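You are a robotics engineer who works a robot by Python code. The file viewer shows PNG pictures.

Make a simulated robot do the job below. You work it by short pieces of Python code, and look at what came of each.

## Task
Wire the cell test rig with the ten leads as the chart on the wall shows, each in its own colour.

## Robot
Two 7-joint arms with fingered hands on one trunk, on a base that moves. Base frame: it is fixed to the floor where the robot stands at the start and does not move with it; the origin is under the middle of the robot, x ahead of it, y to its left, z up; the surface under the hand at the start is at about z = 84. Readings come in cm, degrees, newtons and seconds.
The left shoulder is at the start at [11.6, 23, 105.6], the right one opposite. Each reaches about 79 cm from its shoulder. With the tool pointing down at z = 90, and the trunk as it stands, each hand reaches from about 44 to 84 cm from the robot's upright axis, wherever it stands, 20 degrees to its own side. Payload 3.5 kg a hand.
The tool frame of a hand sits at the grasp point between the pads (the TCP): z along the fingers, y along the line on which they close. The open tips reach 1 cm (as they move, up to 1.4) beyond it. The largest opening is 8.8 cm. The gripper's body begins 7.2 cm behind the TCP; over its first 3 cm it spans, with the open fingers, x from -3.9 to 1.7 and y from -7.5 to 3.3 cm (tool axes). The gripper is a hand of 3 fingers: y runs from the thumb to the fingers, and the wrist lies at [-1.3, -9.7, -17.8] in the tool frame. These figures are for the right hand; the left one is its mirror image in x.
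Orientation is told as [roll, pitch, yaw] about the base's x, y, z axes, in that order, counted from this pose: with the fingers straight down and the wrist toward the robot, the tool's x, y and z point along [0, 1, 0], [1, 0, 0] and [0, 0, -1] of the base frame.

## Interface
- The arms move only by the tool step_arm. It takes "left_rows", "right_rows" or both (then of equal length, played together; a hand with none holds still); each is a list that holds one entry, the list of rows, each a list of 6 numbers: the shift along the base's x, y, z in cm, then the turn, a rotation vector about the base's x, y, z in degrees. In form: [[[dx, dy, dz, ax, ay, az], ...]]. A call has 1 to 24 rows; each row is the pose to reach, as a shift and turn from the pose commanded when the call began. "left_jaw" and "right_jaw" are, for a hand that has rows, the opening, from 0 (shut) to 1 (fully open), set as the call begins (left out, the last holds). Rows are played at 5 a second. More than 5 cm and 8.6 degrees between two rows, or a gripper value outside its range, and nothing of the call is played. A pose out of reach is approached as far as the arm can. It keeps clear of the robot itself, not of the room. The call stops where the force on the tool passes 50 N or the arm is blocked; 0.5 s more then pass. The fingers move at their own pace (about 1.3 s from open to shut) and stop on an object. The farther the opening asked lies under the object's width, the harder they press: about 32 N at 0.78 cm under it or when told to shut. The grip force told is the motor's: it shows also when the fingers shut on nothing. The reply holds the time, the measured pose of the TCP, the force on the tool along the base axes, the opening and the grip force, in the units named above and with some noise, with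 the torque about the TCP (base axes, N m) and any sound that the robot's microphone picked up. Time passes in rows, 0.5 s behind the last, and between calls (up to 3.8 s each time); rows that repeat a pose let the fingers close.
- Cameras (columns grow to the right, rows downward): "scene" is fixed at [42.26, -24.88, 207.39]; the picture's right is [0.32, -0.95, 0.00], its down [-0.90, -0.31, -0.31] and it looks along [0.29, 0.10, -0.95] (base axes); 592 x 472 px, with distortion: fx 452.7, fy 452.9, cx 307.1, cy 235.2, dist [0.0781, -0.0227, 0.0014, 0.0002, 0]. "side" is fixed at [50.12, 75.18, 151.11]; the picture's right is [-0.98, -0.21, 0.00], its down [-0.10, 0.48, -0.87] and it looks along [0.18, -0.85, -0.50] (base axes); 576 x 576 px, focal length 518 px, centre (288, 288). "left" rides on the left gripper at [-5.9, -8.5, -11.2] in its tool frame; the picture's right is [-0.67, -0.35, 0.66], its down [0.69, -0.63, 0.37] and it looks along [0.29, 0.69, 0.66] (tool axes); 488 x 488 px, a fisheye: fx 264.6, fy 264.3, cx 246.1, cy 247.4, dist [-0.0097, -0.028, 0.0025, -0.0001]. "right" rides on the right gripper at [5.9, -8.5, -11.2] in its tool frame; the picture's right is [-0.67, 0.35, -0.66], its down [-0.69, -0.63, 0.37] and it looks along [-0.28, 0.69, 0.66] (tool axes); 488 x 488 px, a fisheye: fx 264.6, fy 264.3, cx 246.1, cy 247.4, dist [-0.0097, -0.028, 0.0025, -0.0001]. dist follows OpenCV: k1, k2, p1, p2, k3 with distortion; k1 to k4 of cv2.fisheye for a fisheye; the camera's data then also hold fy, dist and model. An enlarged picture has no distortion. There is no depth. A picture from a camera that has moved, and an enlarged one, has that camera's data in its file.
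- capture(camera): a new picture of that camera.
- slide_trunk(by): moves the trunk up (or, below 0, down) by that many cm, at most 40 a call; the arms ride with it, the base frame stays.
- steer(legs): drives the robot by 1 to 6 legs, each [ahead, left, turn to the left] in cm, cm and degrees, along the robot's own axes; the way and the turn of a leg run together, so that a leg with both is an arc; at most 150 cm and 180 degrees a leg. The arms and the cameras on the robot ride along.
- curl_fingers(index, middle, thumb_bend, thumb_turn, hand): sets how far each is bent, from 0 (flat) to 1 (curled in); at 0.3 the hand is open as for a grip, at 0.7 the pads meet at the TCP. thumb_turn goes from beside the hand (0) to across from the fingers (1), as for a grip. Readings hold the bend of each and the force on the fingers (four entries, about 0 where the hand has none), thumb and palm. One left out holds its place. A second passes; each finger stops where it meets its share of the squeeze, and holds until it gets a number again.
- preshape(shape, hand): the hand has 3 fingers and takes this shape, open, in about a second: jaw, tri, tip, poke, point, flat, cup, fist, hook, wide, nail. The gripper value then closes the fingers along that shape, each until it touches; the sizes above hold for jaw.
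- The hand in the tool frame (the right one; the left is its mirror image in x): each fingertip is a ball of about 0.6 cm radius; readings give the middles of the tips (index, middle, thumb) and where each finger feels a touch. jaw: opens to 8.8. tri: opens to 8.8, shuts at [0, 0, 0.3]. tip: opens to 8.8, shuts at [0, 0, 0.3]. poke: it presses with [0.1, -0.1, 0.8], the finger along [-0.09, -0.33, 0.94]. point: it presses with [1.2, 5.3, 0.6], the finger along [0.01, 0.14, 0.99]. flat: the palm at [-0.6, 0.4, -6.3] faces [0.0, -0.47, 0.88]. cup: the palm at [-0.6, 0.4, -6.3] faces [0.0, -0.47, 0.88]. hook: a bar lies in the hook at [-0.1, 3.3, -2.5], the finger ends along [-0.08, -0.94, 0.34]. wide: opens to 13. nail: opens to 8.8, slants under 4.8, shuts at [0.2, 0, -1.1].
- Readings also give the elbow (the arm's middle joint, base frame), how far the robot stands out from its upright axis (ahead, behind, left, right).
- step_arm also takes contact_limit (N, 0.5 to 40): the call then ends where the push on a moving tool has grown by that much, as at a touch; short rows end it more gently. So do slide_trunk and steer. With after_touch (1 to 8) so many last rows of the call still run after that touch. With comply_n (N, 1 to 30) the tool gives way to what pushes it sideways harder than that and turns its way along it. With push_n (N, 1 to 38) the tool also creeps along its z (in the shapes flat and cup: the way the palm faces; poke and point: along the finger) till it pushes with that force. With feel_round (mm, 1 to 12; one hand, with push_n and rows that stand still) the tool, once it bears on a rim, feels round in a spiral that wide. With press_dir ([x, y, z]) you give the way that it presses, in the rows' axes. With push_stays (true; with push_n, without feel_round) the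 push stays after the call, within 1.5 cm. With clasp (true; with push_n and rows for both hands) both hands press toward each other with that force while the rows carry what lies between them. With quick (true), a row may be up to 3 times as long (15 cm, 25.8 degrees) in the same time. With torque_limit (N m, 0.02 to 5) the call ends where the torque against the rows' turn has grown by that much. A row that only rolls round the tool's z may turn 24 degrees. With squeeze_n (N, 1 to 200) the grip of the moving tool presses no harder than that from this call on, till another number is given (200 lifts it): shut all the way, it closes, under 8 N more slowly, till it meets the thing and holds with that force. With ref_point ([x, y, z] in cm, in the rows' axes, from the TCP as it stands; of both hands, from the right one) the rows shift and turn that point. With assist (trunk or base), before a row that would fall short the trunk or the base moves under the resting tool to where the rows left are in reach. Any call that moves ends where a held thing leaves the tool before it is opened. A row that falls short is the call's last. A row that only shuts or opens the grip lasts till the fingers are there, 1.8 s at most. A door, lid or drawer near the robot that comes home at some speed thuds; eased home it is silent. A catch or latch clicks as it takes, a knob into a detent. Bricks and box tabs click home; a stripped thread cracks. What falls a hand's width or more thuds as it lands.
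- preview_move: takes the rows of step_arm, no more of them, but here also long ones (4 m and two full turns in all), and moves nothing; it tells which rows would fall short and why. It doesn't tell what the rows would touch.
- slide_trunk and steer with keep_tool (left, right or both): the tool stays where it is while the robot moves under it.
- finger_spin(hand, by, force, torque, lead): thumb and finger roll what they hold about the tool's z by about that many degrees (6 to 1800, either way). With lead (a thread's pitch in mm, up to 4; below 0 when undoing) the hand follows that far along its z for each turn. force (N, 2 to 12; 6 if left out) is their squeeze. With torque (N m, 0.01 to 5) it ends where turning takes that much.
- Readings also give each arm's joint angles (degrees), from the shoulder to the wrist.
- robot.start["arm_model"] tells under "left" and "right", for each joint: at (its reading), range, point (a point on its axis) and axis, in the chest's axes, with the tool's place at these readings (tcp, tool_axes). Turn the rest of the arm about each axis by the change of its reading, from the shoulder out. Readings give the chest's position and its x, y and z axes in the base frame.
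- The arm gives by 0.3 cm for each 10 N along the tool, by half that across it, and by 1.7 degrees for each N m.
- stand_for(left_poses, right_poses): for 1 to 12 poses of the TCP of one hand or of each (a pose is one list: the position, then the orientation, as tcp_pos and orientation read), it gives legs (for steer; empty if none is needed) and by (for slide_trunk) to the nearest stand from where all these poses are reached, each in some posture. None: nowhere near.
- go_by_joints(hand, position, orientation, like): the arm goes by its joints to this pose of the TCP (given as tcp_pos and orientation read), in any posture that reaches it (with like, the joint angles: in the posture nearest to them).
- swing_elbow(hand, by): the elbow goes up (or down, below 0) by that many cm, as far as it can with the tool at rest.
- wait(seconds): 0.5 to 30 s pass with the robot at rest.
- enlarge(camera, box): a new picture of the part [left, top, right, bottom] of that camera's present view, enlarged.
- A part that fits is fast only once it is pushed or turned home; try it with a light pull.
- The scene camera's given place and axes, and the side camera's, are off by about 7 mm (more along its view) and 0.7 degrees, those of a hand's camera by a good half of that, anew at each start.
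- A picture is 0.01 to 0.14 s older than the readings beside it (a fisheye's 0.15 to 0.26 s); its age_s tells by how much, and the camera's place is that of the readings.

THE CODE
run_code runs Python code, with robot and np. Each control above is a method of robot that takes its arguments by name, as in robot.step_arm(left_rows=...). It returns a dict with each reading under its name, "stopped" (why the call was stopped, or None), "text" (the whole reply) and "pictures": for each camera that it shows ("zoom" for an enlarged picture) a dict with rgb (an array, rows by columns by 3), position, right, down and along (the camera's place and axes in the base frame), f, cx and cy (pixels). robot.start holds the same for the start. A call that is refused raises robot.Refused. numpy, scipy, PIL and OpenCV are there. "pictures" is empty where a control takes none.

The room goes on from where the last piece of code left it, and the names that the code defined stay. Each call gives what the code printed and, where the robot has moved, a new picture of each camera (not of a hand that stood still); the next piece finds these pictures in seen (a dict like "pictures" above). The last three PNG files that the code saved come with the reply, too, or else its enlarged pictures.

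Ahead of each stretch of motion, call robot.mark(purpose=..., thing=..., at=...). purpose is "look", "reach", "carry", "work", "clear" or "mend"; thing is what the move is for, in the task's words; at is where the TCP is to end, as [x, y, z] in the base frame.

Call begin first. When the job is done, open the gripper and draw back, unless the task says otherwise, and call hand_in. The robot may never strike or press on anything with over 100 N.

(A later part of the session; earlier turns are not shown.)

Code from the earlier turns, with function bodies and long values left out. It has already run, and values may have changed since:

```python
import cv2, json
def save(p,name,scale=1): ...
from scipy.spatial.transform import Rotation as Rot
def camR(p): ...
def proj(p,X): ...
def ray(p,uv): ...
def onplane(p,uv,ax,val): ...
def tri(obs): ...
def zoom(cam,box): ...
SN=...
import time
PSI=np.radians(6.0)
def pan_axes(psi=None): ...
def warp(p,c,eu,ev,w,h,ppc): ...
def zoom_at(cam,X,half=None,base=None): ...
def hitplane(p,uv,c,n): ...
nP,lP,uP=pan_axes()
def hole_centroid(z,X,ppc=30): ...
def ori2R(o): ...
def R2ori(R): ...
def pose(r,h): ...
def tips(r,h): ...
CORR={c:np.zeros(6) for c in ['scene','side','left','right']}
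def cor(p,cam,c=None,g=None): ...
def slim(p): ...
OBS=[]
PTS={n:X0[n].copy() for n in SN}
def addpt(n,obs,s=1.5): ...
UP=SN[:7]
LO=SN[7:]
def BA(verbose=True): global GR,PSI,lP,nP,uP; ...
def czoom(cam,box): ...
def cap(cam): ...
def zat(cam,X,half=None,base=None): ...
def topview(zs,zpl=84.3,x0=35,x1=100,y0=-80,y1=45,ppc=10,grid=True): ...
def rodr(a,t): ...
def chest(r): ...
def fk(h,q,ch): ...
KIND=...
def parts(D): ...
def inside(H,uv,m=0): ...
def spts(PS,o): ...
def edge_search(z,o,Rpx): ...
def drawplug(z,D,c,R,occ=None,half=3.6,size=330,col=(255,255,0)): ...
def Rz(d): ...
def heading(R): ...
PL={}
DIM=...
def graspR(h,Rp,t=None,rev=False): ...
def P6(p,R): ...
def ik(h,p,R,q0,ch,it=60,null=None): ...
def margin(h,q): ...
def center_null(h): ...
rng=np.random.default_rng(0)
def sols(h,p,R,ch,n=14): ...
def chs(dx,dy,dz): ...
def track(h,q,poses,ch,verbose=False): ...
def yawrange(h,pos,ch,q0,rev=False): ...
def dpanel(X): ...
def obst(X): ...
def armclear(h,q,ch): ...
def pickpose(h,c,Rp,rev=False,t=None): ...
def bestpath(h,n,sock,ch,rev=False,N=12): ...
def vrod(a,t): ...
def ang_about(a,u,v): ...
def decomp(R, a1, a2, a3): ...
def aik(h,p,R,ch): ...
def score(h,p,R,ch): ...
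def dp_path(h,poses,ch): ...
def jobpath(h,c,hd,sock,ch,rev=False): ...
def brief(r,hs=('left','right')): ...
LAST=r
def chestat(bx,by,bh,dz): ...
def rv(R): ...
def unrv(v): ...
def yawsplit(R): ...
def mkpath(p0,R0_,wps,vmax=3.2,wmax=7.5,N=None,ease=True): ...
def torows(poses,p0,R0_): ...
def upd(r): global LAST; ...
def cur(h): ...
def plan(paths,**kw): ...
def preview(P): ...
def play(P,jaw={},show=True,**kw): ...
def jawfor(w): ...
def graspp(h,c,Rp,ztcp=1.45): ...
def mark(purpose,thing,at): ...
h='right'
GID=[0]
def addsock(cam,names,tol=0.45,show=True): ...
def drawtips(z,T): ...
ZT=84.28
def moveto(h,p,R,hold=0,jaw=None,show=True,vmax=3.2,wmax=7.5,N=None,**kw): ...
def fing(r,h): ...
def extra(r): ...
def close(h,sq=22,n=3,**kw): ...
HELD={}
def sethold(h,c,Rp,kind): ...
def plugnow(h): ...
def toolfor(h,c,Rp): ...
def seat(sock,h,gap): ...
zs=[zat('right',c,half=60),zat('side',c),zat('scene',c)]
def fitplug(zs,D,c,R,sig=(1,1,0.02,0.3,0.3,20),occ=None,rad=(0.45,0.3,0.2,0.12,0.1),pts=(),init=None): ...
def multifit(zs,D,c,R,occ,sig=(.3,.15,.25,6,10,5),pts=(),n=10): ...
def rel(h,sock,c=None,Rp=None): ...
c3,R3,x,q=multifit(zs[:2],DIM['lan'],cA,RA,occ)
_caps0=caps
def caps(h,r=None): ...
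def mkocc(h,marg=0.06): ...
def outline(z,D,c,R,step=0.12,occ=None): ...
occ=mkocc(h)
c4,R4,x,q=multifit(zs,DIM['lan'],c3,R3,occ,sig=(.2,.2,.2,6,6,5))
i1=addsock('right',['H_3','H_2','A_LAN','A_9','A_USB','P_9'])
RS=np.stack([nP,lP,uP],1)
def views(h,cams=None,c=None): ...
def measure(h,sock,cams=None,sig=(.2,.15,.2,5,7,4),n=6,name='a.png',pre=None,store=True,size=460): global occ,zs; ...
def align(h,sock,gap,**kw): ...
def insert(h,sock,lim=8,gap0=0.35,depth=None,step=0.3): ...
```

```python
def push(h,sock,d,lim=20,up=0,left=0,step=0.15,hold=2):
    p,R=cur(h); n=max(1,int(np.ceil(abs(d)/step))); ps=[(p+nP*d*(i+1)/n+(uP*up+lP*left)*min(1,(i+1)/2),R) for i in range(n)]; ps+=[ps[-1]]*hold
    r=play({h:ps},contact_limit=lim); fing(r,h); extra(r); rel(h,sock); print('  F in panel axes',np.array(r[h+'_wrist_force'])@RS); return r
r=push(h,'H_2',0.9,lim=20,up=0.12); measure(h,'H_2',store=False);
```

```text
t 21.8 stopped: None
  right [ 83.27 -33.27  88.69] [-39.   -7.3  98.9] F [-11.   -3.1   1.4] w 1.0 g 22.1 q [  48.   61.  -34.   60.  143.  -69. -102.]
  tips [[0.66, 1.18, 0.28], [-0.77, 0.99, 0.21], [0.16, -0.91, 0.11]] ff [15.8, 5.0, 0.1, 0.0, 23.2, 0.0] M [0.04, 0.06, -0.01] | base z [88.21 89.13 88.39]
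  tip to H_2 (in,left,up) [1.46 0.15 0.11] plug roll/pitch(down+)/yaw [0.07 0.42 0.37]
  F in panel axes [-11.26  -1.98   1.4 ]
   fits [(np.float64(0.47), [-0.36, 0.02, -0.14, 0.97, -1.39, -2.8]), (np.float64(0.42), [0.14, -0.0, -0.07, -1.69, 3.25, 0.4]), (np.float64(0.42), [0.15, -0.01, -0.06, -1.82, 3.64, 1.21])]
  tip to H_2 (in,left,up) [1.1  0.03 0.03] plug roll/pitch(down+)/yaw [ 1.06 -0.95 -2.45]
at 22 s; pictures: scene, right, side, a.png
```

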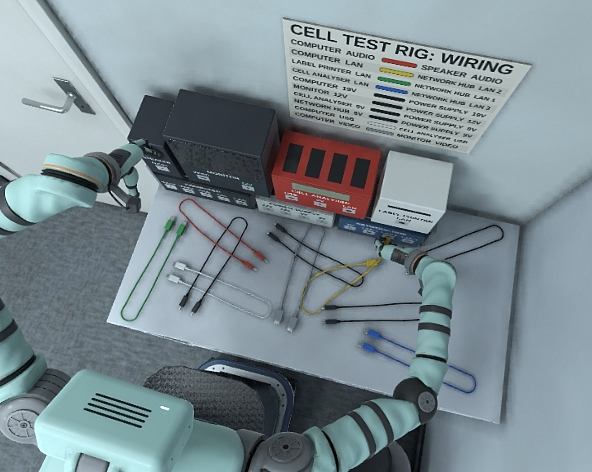

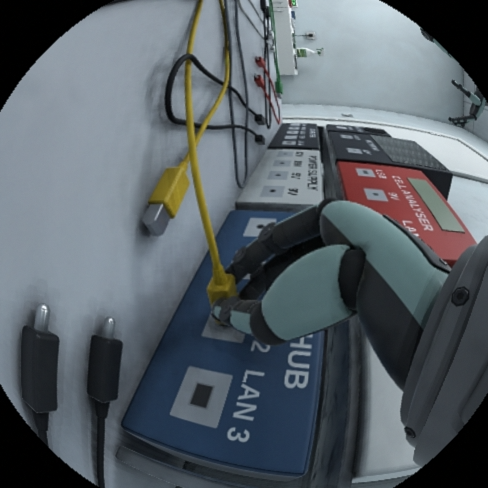

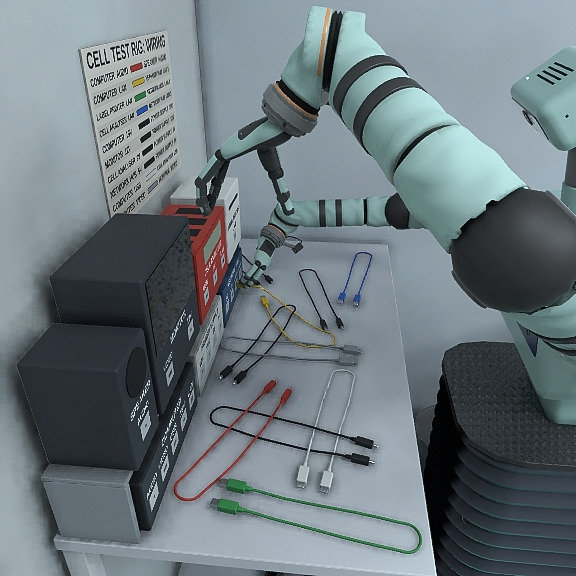

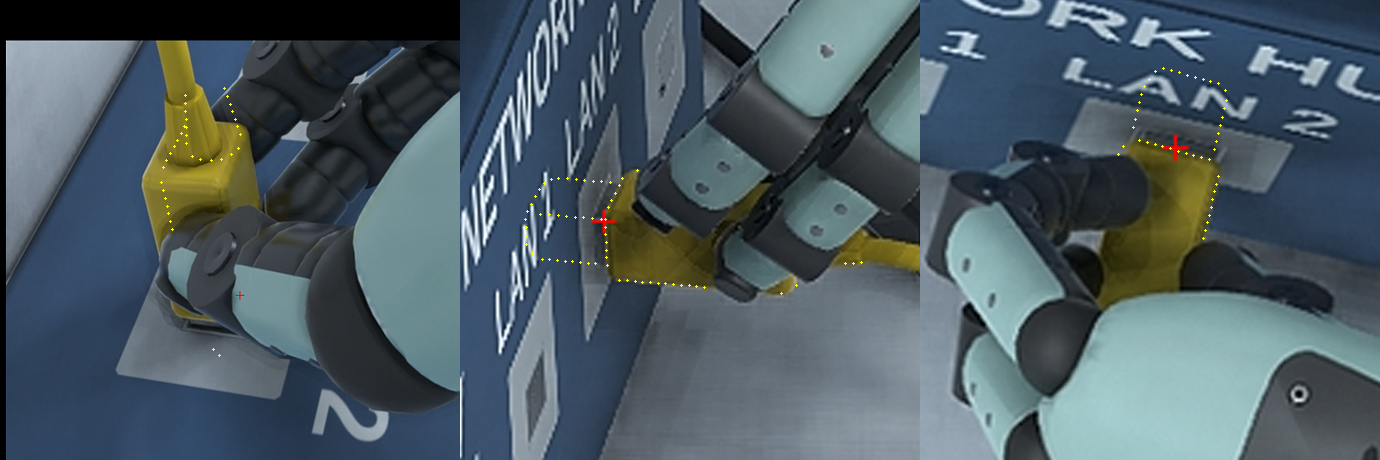

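```python
def gapview(sock,cams=('side','scene'),name='a.png',extra_=()):
    ims=[]
    for k in cams:
        z=zat(k,PTS[sock]-nP*0.5); u,v=proj(z,PTS[sock]-nP*0.8)[0]; ppc=z['f']/np.linalg.norm(PTS[sock]-z['position']); s=460/(5.5*ppc)
        M=np.array([[s,0,230-s*u],[0,s,230-s*v]]); ims.append(cv2.warpAffine(z['rgb'],M,(460,460),flags=cv2.INTER_CUBIC))
    return np.hstack(ims)
a=gapview('H_2',('right','side','scene'))
r=push(h,'H_2',0.55,lim=14,up=0.05,step=0.12); print(r['text'][-600:])
save(np.vstack([a,gapview('H_2',('right','side','scene'))]),'a.png')
```

```text
t 23.5 stopped: None
  right [ 83.54 -33.23  88.84] [-38.9  -7.3  98.9] F [-17.4  -3.8   1.3] w 0.98 g 22.2 q [  49.   60.  -34.   59.  143.  -70. -102.]
  tips [[0.83, 1.17, 0.3], [-0.77, 0.99, 0.21], [0.16, -0.91, 0.11]] ff [15.4, 5.1, 0.1, 0.1, 22.8, 0.0] M [-0.05, 0.09, -0.01] | base z [88.24 89.28 88.54]
  > heard: snap
  tip to H_2 (in,left,up) [1.73 0.16 0.25] plug roll/pitch(down+)/yaw [0.07 0.51 0.38]
  F in panel axes [-17.69  -2.03   1.3 ]
22.8, 0.0]
right_fingertips: [[0.83, 1.17, 0.3], [-0.77, 0.99, 0.21], [0.16, -0.91, 0.11]]
right_touch: [[0.77, 0.91, 0.13], [-0.6, 0.91, 0.88], [0.26, -0.52, 0.27]]
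right_joint angles: [49.1, 60.1, -33.9, 58.8, 142.7, -69.7, -101.8]
right_elbow: [46.61, -46.93, 105.24]
right joints allow a turn about the tool's z of: [360.0, -360.0]
trunk travel left (down, up): [-22.5, 23.0]
robot x, y, heading: [17.49, -3.13, 5.7]
stands out: [64.4, 25.3, 44.7, 54.7]
chest position: [18.96, -3.3, 114.78]
chest axes: [[0.9855, 0.0966, -0.1394], [-0.0974, 0.9952, 0.0013], [0.1388, 0.0122, 0.9902]]
heard: snap
at 24 s; pictures: scene, side, a.png
```

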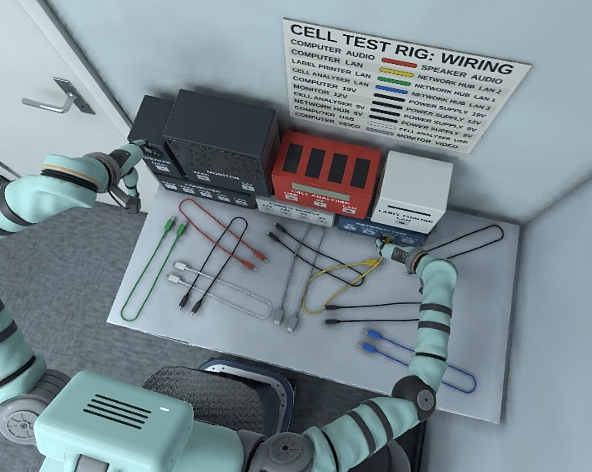

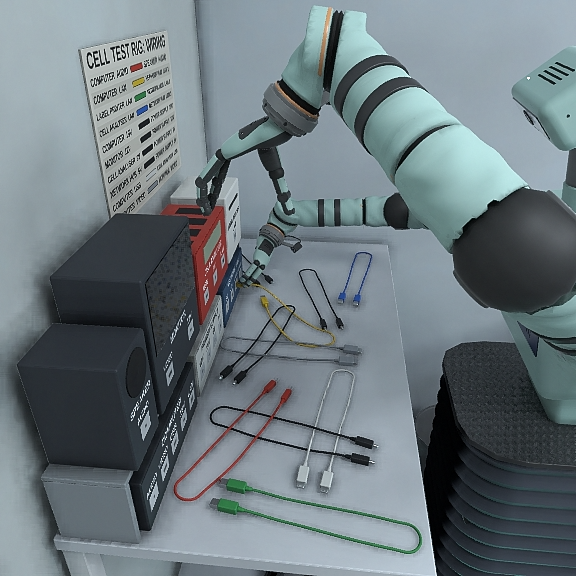

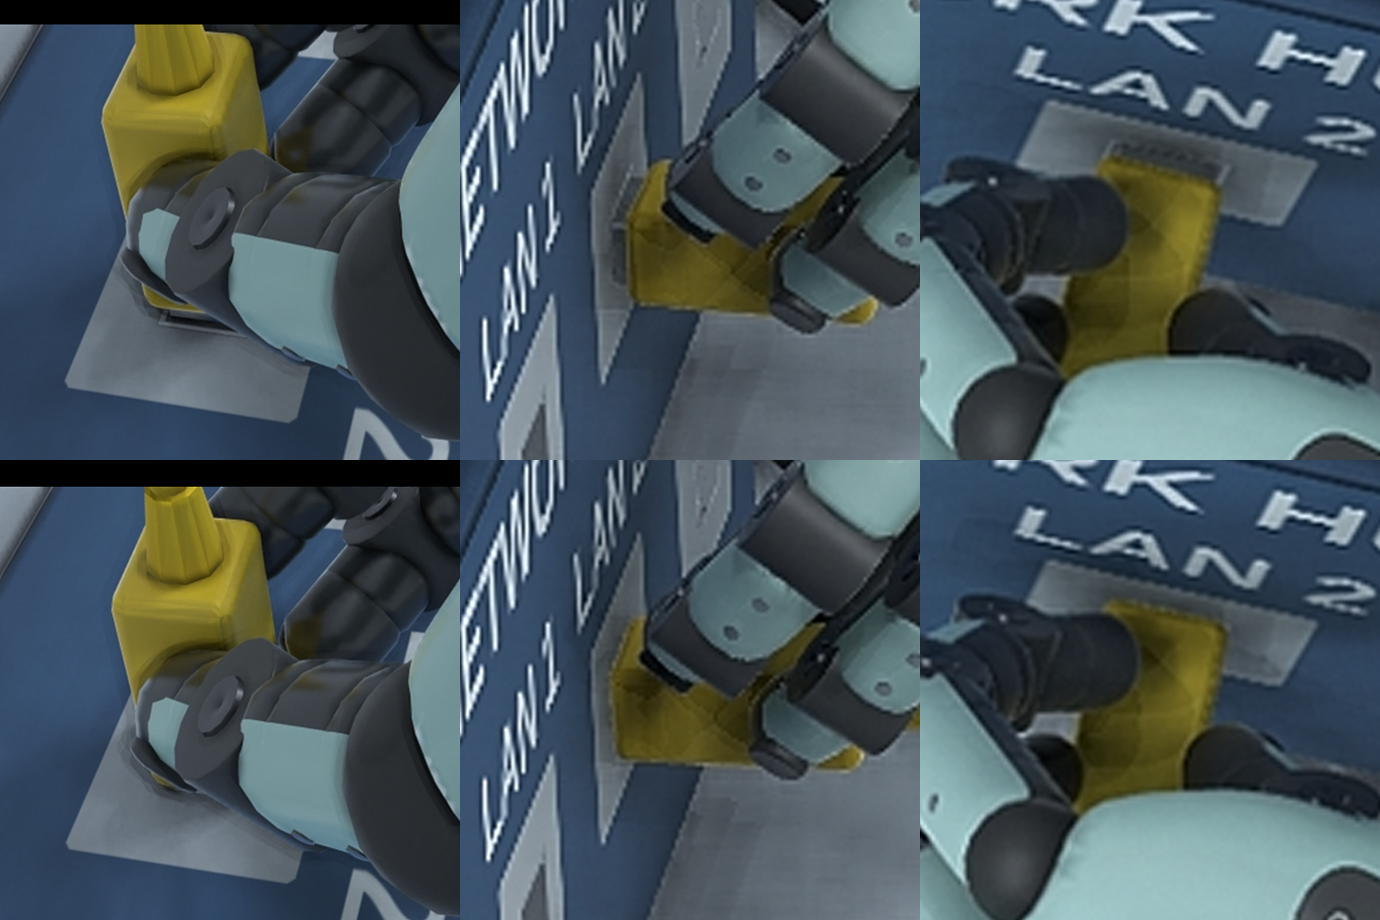

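```python
def rows(h,rr,jaw=None,show=True,**kw):
    a={h+'_rows':[[[float(v) for v in np.r_[x,np.zeros(6-len(x))]] for x in rr]]}
    if jaw is not None: a[h+'_jaw']=float(jaw)
    r=upd(robot.step_arm(**a,**kw))
    if show: brief(r,[h]); extra(r); print('  F in panel axes',np.array(r[h+'_wrist_force'])@RS)
    return r
p_in=cur(h)[0]
r=rows(h,[-nP*0.5,-nP*0.95,-nP*1.15,-nP*1.15,-nP*1.15]); print('  moved',(cur(h)[0]-p_in)@RS)
a=gapview('H_2',('right','side','scene'))
mark('clear','yellow lead, first plug',[73,-31,98])
r=rows(h,[[0,0,0]]*2,jaw=jawfor(2.9))
p0,R0_=cur(h); c,Rp=PL['yellow1']
hover=(np.array([72.,-31,98]),graspR(h,Rz(-45),28))
P=plan({h:[(p0-R0_[:,2]*4,R0_),hover]},vmax=2.2); print(preview(P)); r=play(P)
save(np.vstack([a,gapview('H_2',('right','side','scene'))]),'a.png')
```

```text
t 24.6 stopped: None
  right [ 83.18 -33.45  88.75] [-39.2  -7.4  98.6] F [ 2.6 -2.5 -0.7] w 0.94 g 22.3 q [  47.   62.  -33.   62.  142.  -68. -102.]
  F in panel axes [ 2.33 -2.75 -0.7 ]
  moved [-0.38 -0.18 -0.09]
t 26.0 stopped: None
  right [ 83.07 -33.26  88.68] [-39.1  -7.4  99. ] F [-0.6  0.7 -0.2] w 3.0 g 0.0 q [  47.   62.  -33.   63.  142.  -68. -102.]
  F in panel axes [-0.53  0.76 -0.2 ]
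every row is in reach
right fingertips at the last pose, as now bent (base frame): [[73.1, -29.4, 97.5], [74.0, -30.2, 98.2], [70.4, -32.7, 97.9]]
t 29.4 stopped: None
  right [ 72.05 -30.96  98.02] [-28.    0.   44.8] F [ 0.8 -0.2 -0.2] w 3.05 g 0.0 q [ 55.  90. -48. 122.  73. -60.  28.]
at 29 s; pictures: scene, right, side, a.png
```

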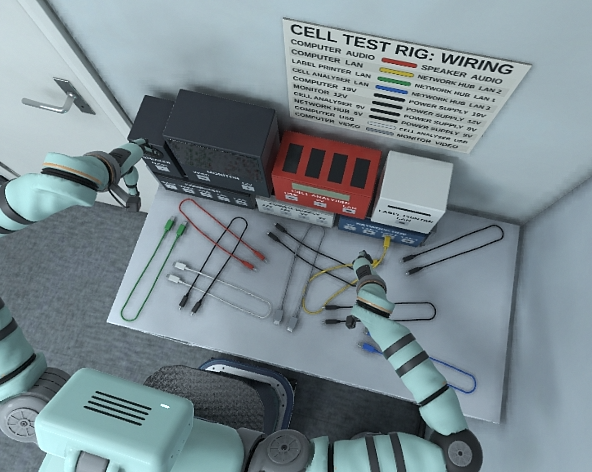

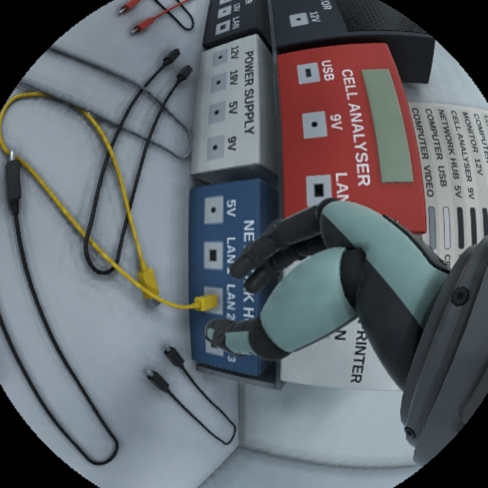

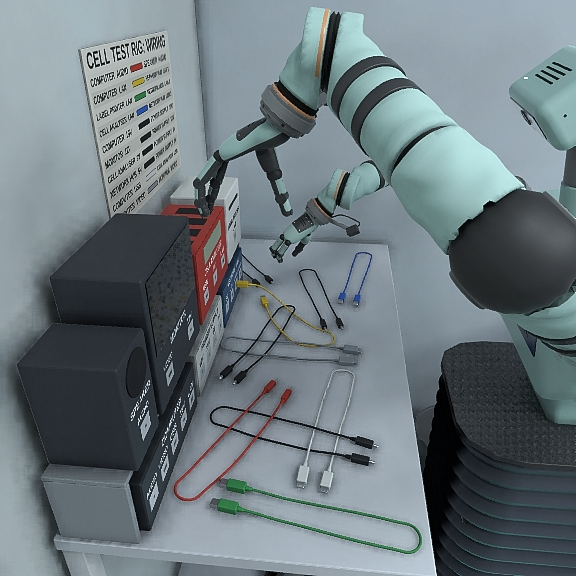

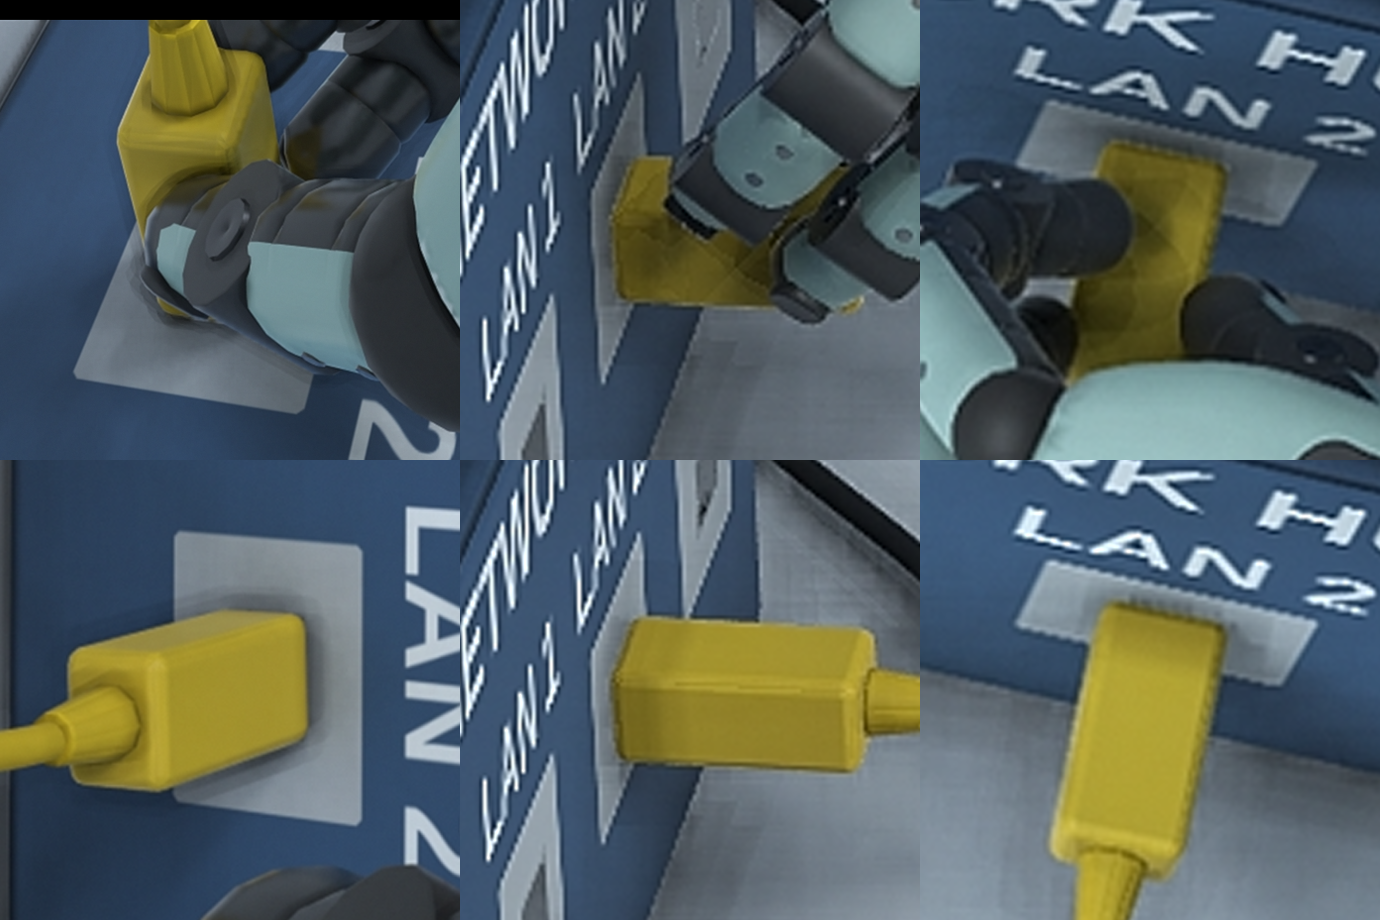

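```python
mark('reach','black lead, first plug',[75.4,-3,85.3])
r=upd(robot.preshape(shape='tip',hand='left')); brief(r,['left']); fing(r,'left'); print(r['left_bend'])
def locate(n,guess=None,cams=('scene','side'),name=None,kind=None,roll=0,sigz=0.04,show=True):
    kind=kind or KIND[n[:-1]]; D=DIM[kind]
    if guess is None: c,Rp=PL[n]; c=c.copy(); hd=heading(Rp)
    else: c=np.array([guess[0],guess[1],0.]); hd=guess[2]
    c[2]=ZT+D['h']/2; zs=[zat(k,c,half=None if k in('scene','side') else 60) for k in cams]
    best=None; sig=np.array([.5,.5,sigz,1.5,1.5,10])
    for k in range(5):
        o=fitplug(zs,D,c,Rz(hd)@unrv(np.array([roll,0,0.])),sig=sig,init=None if k==0 else rng.normal(size=6)*[.3,.3,0,0,0,6],rad=(0.5,0.3,0.2,0.12,0.08))
        if best is None or o[3]>best[3]: best=o
    c,Rp,x,q=best; PL[n]=(c,Rp); print(n,c,Rot.from_matrix(Rp).as_euler('xyz',degrees=True),round(q,2),'d panel',dpanel(c))
    return np.hstack([drawplug(z,D,c,Rp,size=330,half=4.5) for z in zs])
a=locate('kB2',cams=('scene','side','right')); b=locate('kB1',cams=('scene','side','right'))
save(np.vstack([a,b]),'a.png')
save(np.hstack([zat('side',cur('left')[0]+[0,0,4],half=80)['rgb'][:488],zat('left',cur('left')[0]+[0,0,3],half=130)['rgb']]),'b.png')
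```

```text
t 30.3 stopped: None
  left [ 67.15  16.97 128.18] [0.1 0.1 5.7] F [-0.4  0.3 -0.5] w 8.74 g 0.1 q [ 130.   65.  -77.   91.  130. -110.   91.]
  tips [[-0.09, 4.87, 0.23], [0.68, -0.34, -3.84], [-0.02, -4.96, 0.09]] ff [0.0, 0.1, 0.1, 0.0, 0.0, 0.1] M [0.01, 0.03, 0.0] | base z [127.94 132.02 128.1 ]
[0.3, 0.92, 0.33, 0.97]
kB2 [75.6  -2.38 84.8 ] [-2.04  1.13 71.24] 0.58 d panel [6.57]
kB1 [78.77 -3.36 84.82] [-1.49  2.56 70.38] 0.61 d panel [3.51]
at 30 s; pictures: scene, side, a.png, b.png
```

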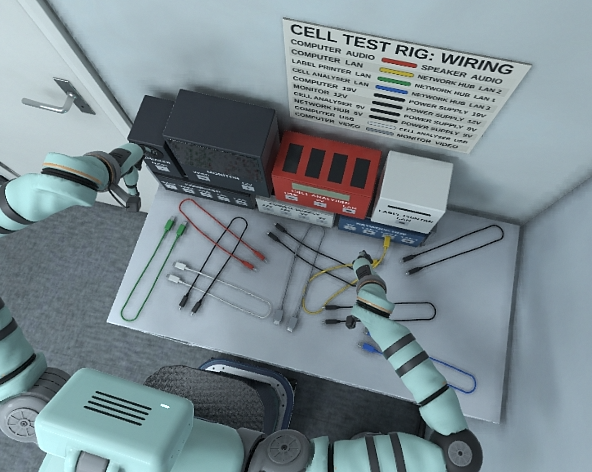

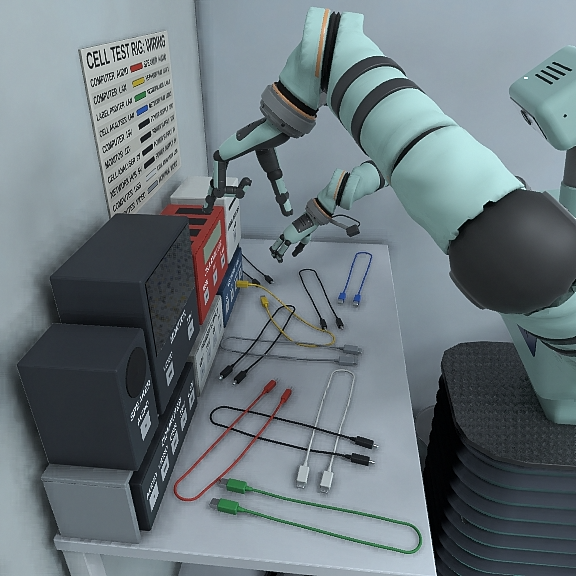

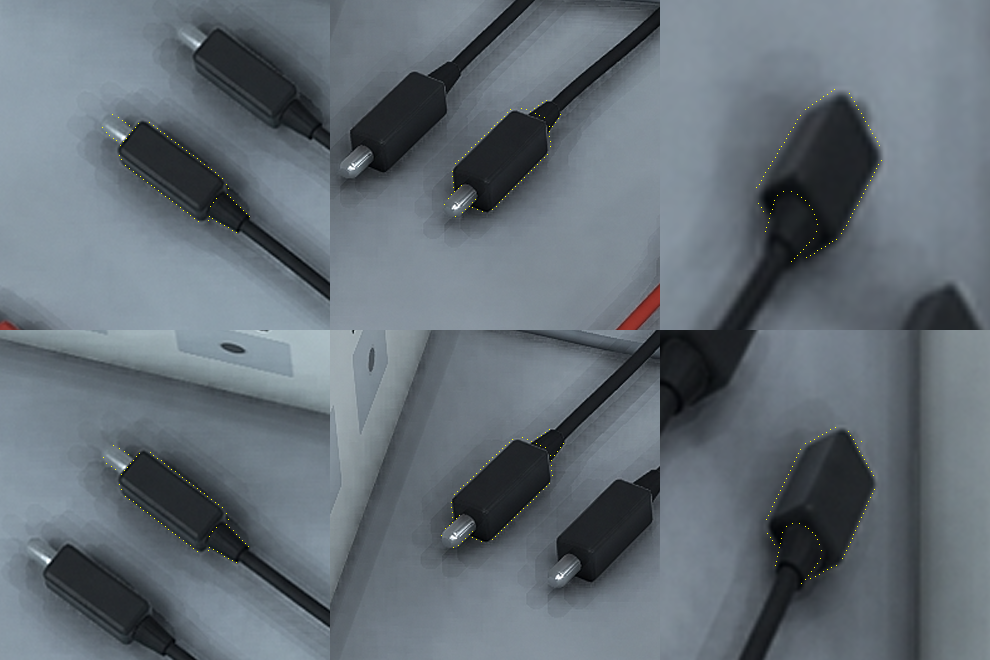

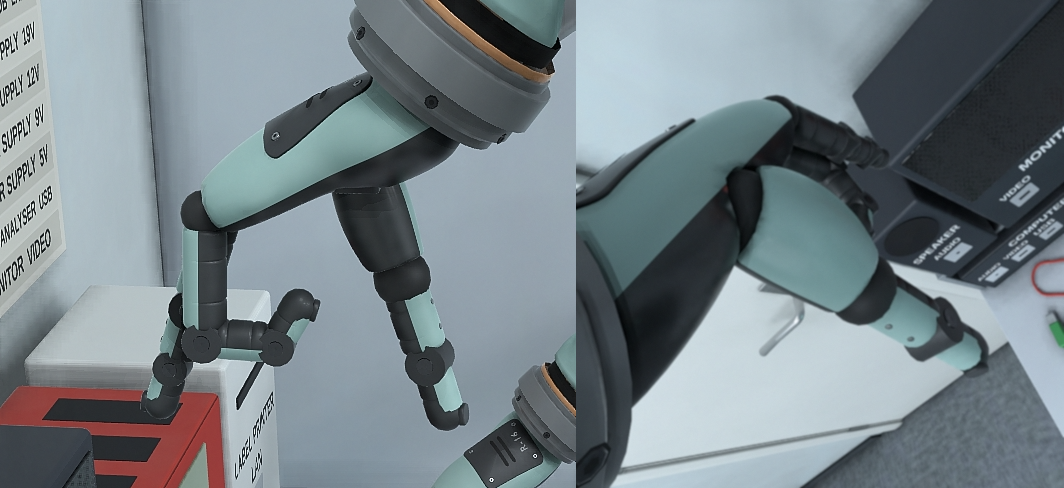

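```python
TILT=30.; GX=0.55; ZT=84.24
JOBS=[('green1','LP'),('green2','H_1'),('red1','C_AUD'),('red2','SPK'),('red2','C_AUD'),('white1','C_USB'),('white2','A_USB'),('kA1','M_12'),('kA2','P_12'),('kB2','C_19'),('kB1','P_19'),('grey1','C_VID'),('grey2','M_VID'),('grey2','C_VID'),('yellow1','C_LAN'),('kC1','P_5'),('kC2','H_5'),('blue1','H_3'),('blue2','A_LAN'),('kD2','P_9'),('kD1','A_9'),('kD2','H_5'),('kD1','P_5')]
for stand in [(17.52,-3.13,5.7,10),(17.52,-3.13,5.7,5)]:
    ch=chestat(*stand); print(stand)
    for n,s in JOBS:
        b={}
        for h in('left','right'):
            b.update(jobpath(h,PL[n][0],heading(PL[n][1]),s,ch))
            b.update({k+'rev':v for k,v in jobpath(h,PL[n][0],heading(PL[n][1]),s,ch,rev=True).items()})
        print('  ',n,s,{k:v[:3] for k,v in b.items() if v[0]>8})
```

```text
(17.52, -3.13, 5.7, 10)
   green1 LP {}
   green2 H_1 {'rA+': (25, 96, 16)}
   red1 C_AUD {'lA+rev': (23, 59, 8)}
   red2 SPK {'lA+': (10, 52, 56), 'lB+': (32, 104, 119), 'lA+rev': (16, 40, 4)}
   red2 C_AUD {'lA+': (12, 56, 56), 'lB+': (32, 116, 128), 'lA+rev': (18, 52, 12)}
   white1 C_USB {'lA-': (11, 8, 40), 'lB-': (9, -12, -32), 'lB-rev': (27, 119, 132), 'rA-': (22, 68, 59), 'rB-': (25, 100, 136)}
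   white2 A_USB {'rA-': (28, 68, 100), 'rB-': (31, 100, 124), 'rA-rev': (15, 156, 116), 'rB-rev': (13, 160, 128)}
   kA1 M_12 {'lB+': (38, 116, 68), 'lB-rev': (22, 116, 136)}
   kA2 P_12 {'lB+': (38, 116, 68), 'lB-rev': (16, 52, 116), 'rB-': (14, 100, 140)}
   kB2 C_19 {'lA-': (33, 96, 56), 'rA-': (28, 32, 64), 'rB-': (28, 84, 59)}
   kB1 P_19 {'lA-': (28, 100, 88), 'rA-rev': (9, 32, 0), 'rB-rev': (10, -12, 4)}
   grey1 C_VID {'lA+rev': (16, 68, 12), 'lB-rev': (22, 116, 132)}
   grey2 M_VID {'lA+rev': (14, 76, 4), 'rB-': (39, 116, 128)}
   grey2 C_VID {'lA+rev': (16, 76, 12), 'lB-rev': (22, 124, 132)}
   yellow1 C_LAN {'rA+': (28, 16, 28)}
   kC1 P_5 {'rB-': (48, 116, 112)}
   kC2 H_5 {'rB-': (52, 112, 112)}
   blue1 H_3 {'rB-': (44, 119, 48), 'rA-rev': (14, 28, 8)}
   blue2 A_LAN {'rB-': (44, 108, 112)}
   kD2 P_9 {}
   kD1 A_9 {}
   kD2 H_5 {}
   kD1 P_5 {}
(17.52, -3.13, 5.7, 5)
   green1 LP {'rA+': (23, 104, 24)}
   green2 H_1 {'rA+': (29, 104, 16)}
   red1 C_AUD {}
   red2 SPK {'lB+': (48, 112, 108)}
   red2 C_AUD {'lB+': (49, 112, 112)}
   white1 C_USB {'lB-rev': (28, 119, 132), 'rA-': (28, 59, 64), 'rB-': (34, 104, 76)}
   white2 A_USB {'rA-': (32, 64, 72), 'rB-': (38, 104, 119), 'rA-rev': (12, 156, 119), 'rB-rev': (20, 160, 132)}
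   kA1 M_12 {'lB+': (34, 124, 64), 'lB-rev': (19, 119, 144), 'rB-': (9, 116, 156)}
   kA2 P_12 {'lB+': (36, 124, 72), 'lB-rev': (24, 116, 132), 'rB-': (22, 108, 136)}
   kB2 C_19 {'lA-': (33, 84, 48), 'rA-': (31, 36, 56), 'rB-': (38, 80, 80)}
   kB1 P_19 {'lA-': (35, 104, 96), 'rA-': (31, 36, 52), 'rB-': (36, 84, 64)}
   grey1 C_VID {'lB-rev': (24, 119, 132), 'rB-': (25, 119, 108)}
   grey2 M_VID {'rB-': (36, 119, 72)}
   grey2 C_VID {'lB-rev': (25, 119, 132), 'rB-': (25, 119, 108)}
   yellow1 C_LAN {'rA+': (20, 48, 44), 'rA+rev': (16, 128, 88), 'rB+rev': (17, 124, 119)}
   kC1 P_5 {'rB-': (43, 112, 68)}
   kC2 H_5 {'rB-': (44, 112, 116)}
   blue1 H_3 {'rB-': (51, 116, 104)}
   blue2 A_LAN {'rB-': (38, 100, 52)}
   kD2 P_9 {}
   kD1 A_9 {}
   kD2 H_5 {}
   kD1 P_5 {}
at 30 s; pictures: none, as the robot has not moved
```

```python
def graspp(h,c,Rp,zball=0.62,t=None,rev=False,gx=None):
    t=TILT if t is None else t; R=graspR(h,Rz(heading(Rp)),t,rev); a=Rz(heading(Rp))[:,0]
    ball=c-a*(0.4 if gx is None else gx); ball[2]=ZT+zball
    return ball-R[:,2]*0.28,R
h='left'; c,Rp=PL['kB2']; pg,Rg=graspp(h,c,Rp); print(pg)
P=plan({h:[(np.array([70.,3,103]),Rg),(pg+[0,0,3.5],Rg)]}); P[h]+=[P[h][-1]]; print(len(P[h]),preview(P))
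mark('reach','black lead, first plug',pg)
r=play(P,jaw={h:jawfor(2.4)}); fing(r,h)
i1=addsock('left',['P_12','P_19','P_5','P_9','H_5','H_1','A_USB','A_9'])
T=tips(LAST,h); zt=zat(h,T[[0,2]].mean(0),half=60); zt2=zat('side',T[[0,2]].mean(0)); zt3=zat('right',T[[0,2]].mean(0))
save(i1,'a.png'); save(np.hstack([drawtips(z,T)['rgb'][:488] for z in (zt,zt2,zt3)]),'b.png')
```

```text
[75.42 -2.89 85.1 ]
18 every row is in reach
left fingertips at the last pose, as now bent (base frame): [[79.9, -4.4, 88.5], [74.6, -4.0, 92.4], [70.5, -1.2, 88.7]]
t 34.8 stopped: None
  left [75.44 -2.79 88.75] [ 30.2   0.  -19.1] F [-0.6  1.1  0. ] w 2.3 g 0.0 q [ 98.  14. -94.  74.  72. -89.  86.]
  tips [[0.03, 1.78, 0.25], [0.73, -0.29, -4.01], [0.01, -1.89, 0.38]] ff [0.1, 0.1, 0.0, 0.0, 0.0, 0.0] M [-0.01, 0.05, 0.01] | base z [88.55 92.58 88.43]
  left P_12 [0.58 0.02 1.67 1.23] False
  left P_19 [-0.54 -0.27  1.73  2.  ] False
  left P_5 [-0.19  0.15  0.7   0.7 ] True
  left P_9 [-0.16  0.14  0.73  0.67] True
  left H_5 [-0.11  0.13  0.7   0.67] True
H_1 fail
  left A_USB [-0.21  0.1   1.37  0.63] True
  left A_9 [-0.18  0.08  0.7   0.7 ] True
at 35 s; pictures: scene, left, side, a.png, b.png
```

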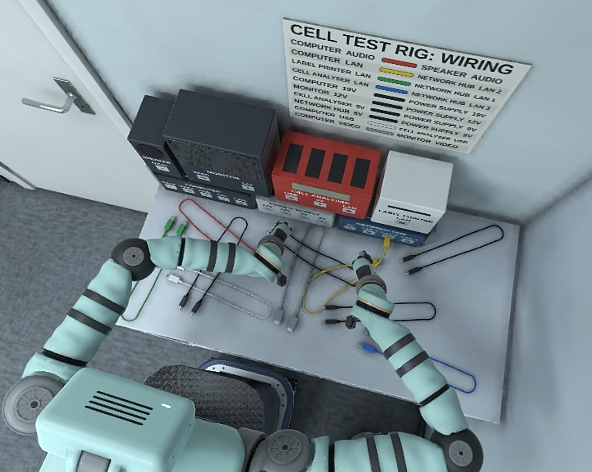

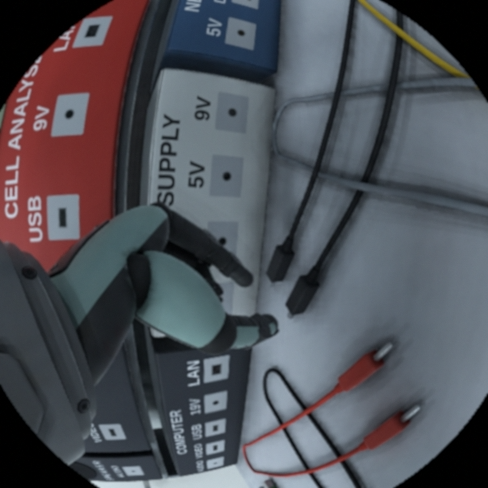

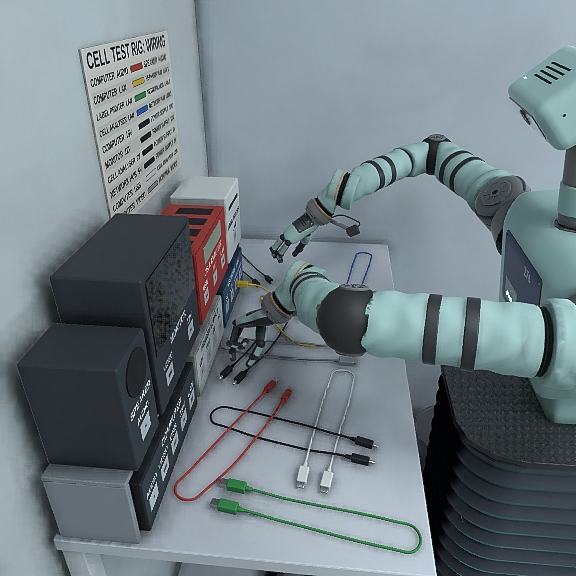

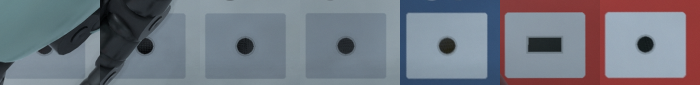

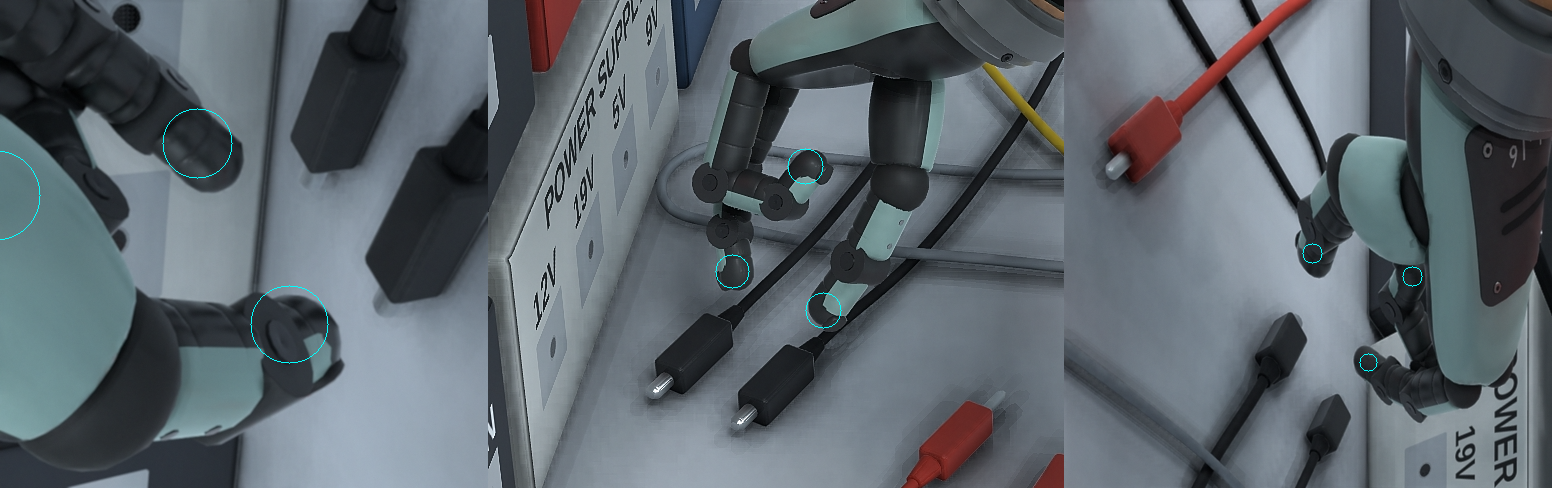

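```python
i1=addsock('left',['C_LAN','C_19','C_USB','A_LAN','M_12'])
i2=addsock('right',['H_5','H_1','P_9','A_LAN','A_9','A_USB'])
# join the two left groups (same pose)
g1,g2='left%d'%(GID[0]-2),'left%d'%(GID[0]-1)
OBS[:]=[(c,p,uv,n,s,g1 if g==g2 else g) for c,p,uv,n,s,g in OBS]
OBS[:]=[(c,p,uv,n,(s if isinstance(n,str) else max(s,0.13*p['f']/np.linalg.norm(n-p['position']))),g) for c,p,uv,n,s,g in OBS]
from scipy.sparse import lil_matrix
def BA(verbose=True,gs=(.04,.07)):
    global PSI,nP,lP,uP,GR,RS
    cams=list(CORR); names=list(PTS); groups=sorted({o[5] for o in OBS if o[5]}); GR=globals().get('GR',{})
    x0=np.r_[np.concatenate([CORR[c] for c in cams]),np.concatenate([PTS[n] for n in names]),np.concatenate([GR.get(g,np.zeros(6)) for g in groups])]
    kP=24; kG=24+3*len(names)
    def one(o,x):
        c,p,uv,n,s,g=o; i=cams.index(c); X=x[kP+3*names.index(n):][:3] if isinstance(n,str) else n
        e=(proj(cor(p,c,x[6*i:6*i+6],x[kG+6*groups.index(g):][:6] if g else None),X)[0]-uv)/s
        return e/(1+(e@e)/9)**0.25
    def pri(x):
        r=[x[6*i:6*i+6]/((1 if c in('scene','side') else 0.55)*np.array([.5,.5,.9,.5,.5,.5])) for i,c in enumerate(cams)]
        r.append((x[kG:].reshape(-1,6)/np.repeat(gs,3)).ravel()); Pp=x[kP:kG].reshape(-1,3)
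        for row in (UP,LO): Q=Pp[[names.index(n) for n in row]]; r.append((Q[:,2]-Q[:,2].mean())/0.02)
        return np.concatenate(r)
    x=x0.copy()
    for it in range(6):
        J=np.zeros((2*len(OBS),len(x))); r=np.zeros(2*len(OBS))
        for k,o in enumerate(OBS):
            e=one(o,x); r[2*k:2*k+2]=e; i=cams.index(o[0]); idx=list(range(6*i,6*i+6))
            if isinstance(o[3],str): j=kP+3*names.index(o[3]); idx+=[j,j+1,j+2]
            if o[5]: j=kG+6*groups.index(o[5]); idx+=list(range(j,j+6))
            for j in idx: x[j]+=1e-4; J[2*k:2*k+2,j]=(one(o,x)-e)/1e-4; x[j]-=1e-4
        rp=pri(x); Jp=np.stack([(pri(x+1e-4*np.eye(len(x))[j])-rp)/1e-4 for j in range(len(x))],1)
        JJ=np.vstack([J,Jp]); dx=np.linalg.lstsq(JJ,-np.r_[r,rp],rcond=None)[0]; x+=dx*(0.8 if it<5 else 0.6)
    old={n:PTS[n].copy() for n in SN}
    CORR.update({c:x[6*i:6*i+6].copy() for i,c in enumerate(cams)}); PTS.update({n:x[kP+3*i:][:3].copy() for i,n in enumerate(names)}); GR={g:x[kG+6*i:][:6].copy() for i,g in enumerate(groups)}
    rr=np.hypot(r[::2],r[1::2]); Q=np.array([PTS[n] for n in LO]); PSI=np.arctan(-np.polyfit(Q[:,1],Q[:,0],1)[0]); nP,lP,uP=pan_axes(); RS=np.stack([nP,lP,uP],1)
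    print('rms',round(np.sqrt((rr**2).mean()),2),'psi',round(np.degrees(PSI),2),'shift',{n:PTS[n]-old[n] for n in ['C_AUD','P_12','H_3','A_9']})
    if verbose:
        print('bad',[(OBS[i][0],OBS[i][3],OBS[i][5],round(rr[i],1)) for i in np.argsort(-rr)[:5]]); print(CORR); print(GR)
t0=time.time(); BA(); print(time.time()-t0)
a=locate('kB2',cams=('left','side','right'),sigz=0.3); b=locate('kB1',cams=('left','side','right'),sigz=0.3); save(np.vstack([a,b]),'a.png')
zt=zat(h,T[[0,2]].mean(0),half=60); save(drawtips(zt,T),'b.png')
```

```text
left C_LAN [-0.23  0.15  1.33  0.97] True
  left C_19 [-0.2   0.14  0.67  0.7 ] True
  left C_USB [-0.2   0.17  1.33  0.6 ] True
  left A_LAN [-0.14  0.06  1.33  0.97] True
  left M_12 [0.05 0.57 2.4  0.97] False
  right H_5 [ 0.01 -0.04  0.7   0.67] True
  right H_1 [-0.   -0.03  1.33  0.93] True
  right P_9 [ 0.05 -0.04  0.7   0.7 ] True
  right A_LAN [0.   0.03 1.33 0.93] True
  right A_9 [0.05 0.02 0.7  0.7 ] True
  right A_USB [0.09 0.03 1.37 0.6 ] True
rms 0.52 psi 5.73 shift {'C_AUD': array([ 0.08,  0.07, -0.  ]), 'P_12': array([ 0.05,  0.04, -0.  ]), 'H_3': array([ 0.02,  0.02, -0.01]), 'A_9': array([0.04, 0.02, 0.  ])}
bad [('left', array([ 55.95,  14.69, 117.92]), None, np.float64(1.9)), ('scene', array([ 55.95,  14.69, 117.92]), None, np.float64(1.8)), ('right', array([ 44.55, -24.56, 119.62]), None, np.float64(1.5)), ('left', array([ 56.06,  16.03, 117.8 ]), None, np.float64(1.5)), ('scene', array([ 46.13,  15.13, 118.07]), None, np.float64(1.4))]
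{'scene': array([ 0.32,  0.02, -0.27, -0.27, -0.54, -0.61]), 'side': array([ 0.36, -0.54,  0.11, -0.18,  0.13,  0.26]), 'left': array([ 0.11, -0.27, -0.32, -0.15,  0.17,  0.16]), 'right': array([ 0.07, -0.12,  0.2 ,  0.32,  0.52, -0.07])}
{'left0': array([-0.02,  0.01,  0.01, -0.02, -0.  , -0.  ]), 'left2': array([-0.01,  0.01, -0.03,  0.03,  0.03, -0.01]), 'left4': array([ 0.02, -0.04,  0.02, -0.01, -0.02, -0.01]), 'right0': array([-0.01,  0.02,  0.01, -0.03, -0.03,  0.1 ]), 'right1': array([ 0.05,  0.01, -0.1 , -0.05,  0.11, -0.03]), 'right3': array([ 0.  ,  0.01,  0.05,  0.14, -0.  , -0.05]), 'right6': array([-0.04, -0.02,  0.04,  0.01, -0.01,  0.01])}
1.0513100624084473
kB2 [75.67 -2.26 84.71] [-1.71  0.86 71.16] 0.53 d panel [6.53]
kB1 [78.86 -3.23 84.73] [-2.01  2.28 70.21] 0.55 d panel [3.46]
at 35 s; pictures: a.png, b.png
```

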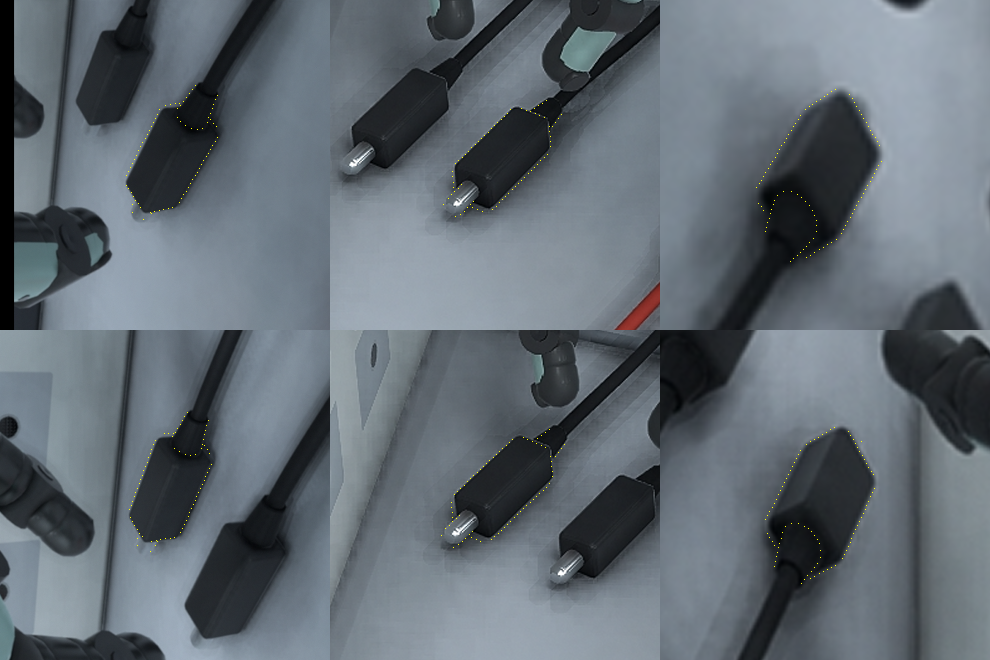

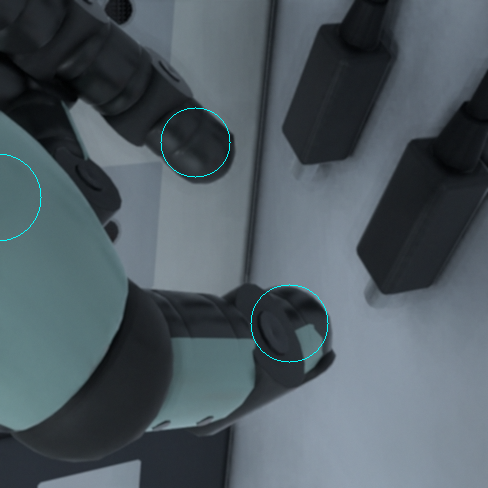

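```python
ZT=84.18
def grab(h,n,sq=22,zball=0.62,t=None,rev=False,gx=None,Rg=None):
    c,Rp=PL[n]; pg,Rg_=graspp(h,c,Rp,zball,t,rev,gx); Rg=Rg_ if Rg is None else Rg
    r=moveto(h,pg,Rg,vmax=1.2,wmax=4,contact_limit=4,show=False); brief(r,[h]); fing(r,h)
    r=close(h,sq,n=2); c=c.copy(); c[2]=ZT+DIM[KIND[n[:-1]]]['h']/2
    sethold(h,c,Rz(heading(Rp)),KIND[n[:-1]]); return r
r=grab(h,'kB2')
def caps_tip(h,r):
    T=np.array(r[h+'_fingertips']); m=1 if h=='right' else -1; p,R=pose(r,h); C=[]
    ch=[[T[0],T[0]+[.15*m,.7,-1.5],T[0]+[.45*m,1.7,-3.4],[0.8*m,2.0,-7.2]],[T[1],[-1.0*m,0.6,-2.3],[-1.3*m,2.9,-2.4],[-1.5*m,2.3,-7.4]],[T[2],T[2]+[0,-.8,-1.6],T[2]+[0,-1.9,-4.2],[0,-3.3,-7.5]]]
    rad=[[.62,.8,.85,.9],[.62,.8,.85,.9],[.65,.88,1.0,1.5]]
    for k,rr in zip(ch,rad):
        k=np.array(k,float)
        for i in range(3):
            for s in np.linspace(0,1,7): C.append(np.r_[p+R@(k[i]*(1-s)+k[i+1]*s),rr[i]*(1-s)+rr[i+1]*s])
    return np.array(C)
_capsjaw=_caps0
_caps0=lambda h,r=None: caps_tip(h,r or LAST) if (r or LAST)[h+'_shape']=='tip' else _capsjaw(h,r)
measure(h,'C_19',cams=['left','side','right'],store=False); print('in-hand change',(plugnow(h)[0]))
```

```text
t 36.8 stopped: None
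  left [75.33 -2.98 85.14] [ 29.8  -0.2 -18.4] F [ 0.1 -0.8  0.8] w 2.3 g 0.1 q [ 94.  11. -95.  70.  68. -86.  87.]
  tips [[0.03, 1.78, 0.25], [0.73, -0.29, -4.01], [0.01, -1.89, 0.38]] ff [0.7, 0.0, 0.1, 0.0, 0.1, 0.0] M [0.0, 0.01, 0.02] | base z [84.94 88.98 84.81]
t 38.2 stopped: None
  left [75.34 -2.96 85.17] [ 29.8  -0.2 -18.4] F [0.5 1.4 1.6] w 0.73 g 10.2 q [ 94.  11. -95.  70.  68. -86.  87.]
  tips [[-0.1, 0.89, 0.32], [0.71, -0.37, -4.32], [-0.04, -0.95, 0.17]] ff [17.6, 0.0, 0.0, 0.1, 15.3, 0.0] M [-0.05, -0.01, 0.02] | base z [84.85 89.27 85.  ]
   fits [(np.float64(0.51), [-0.23, 0.16, 0.04, -2.45, 5.03, -5.01]), (np.float64(0.5), [-0.23, 0.16, 0.04, -2.55, 5.03, -4.96]), (np.float64(0.5), [-0.23, 0.16, 0.04, -2.53, 5.02, -4.95])]
  tip to C_19 (in,left,up) [ -5.57 -14.02  -3.56] plug roll/pitch(down+)/yaw [-2.68  4.91 60.31]
in-hand change [75.67 -2.26 84.78]
at 38 s; pictures: scene, left, side, a.png
```

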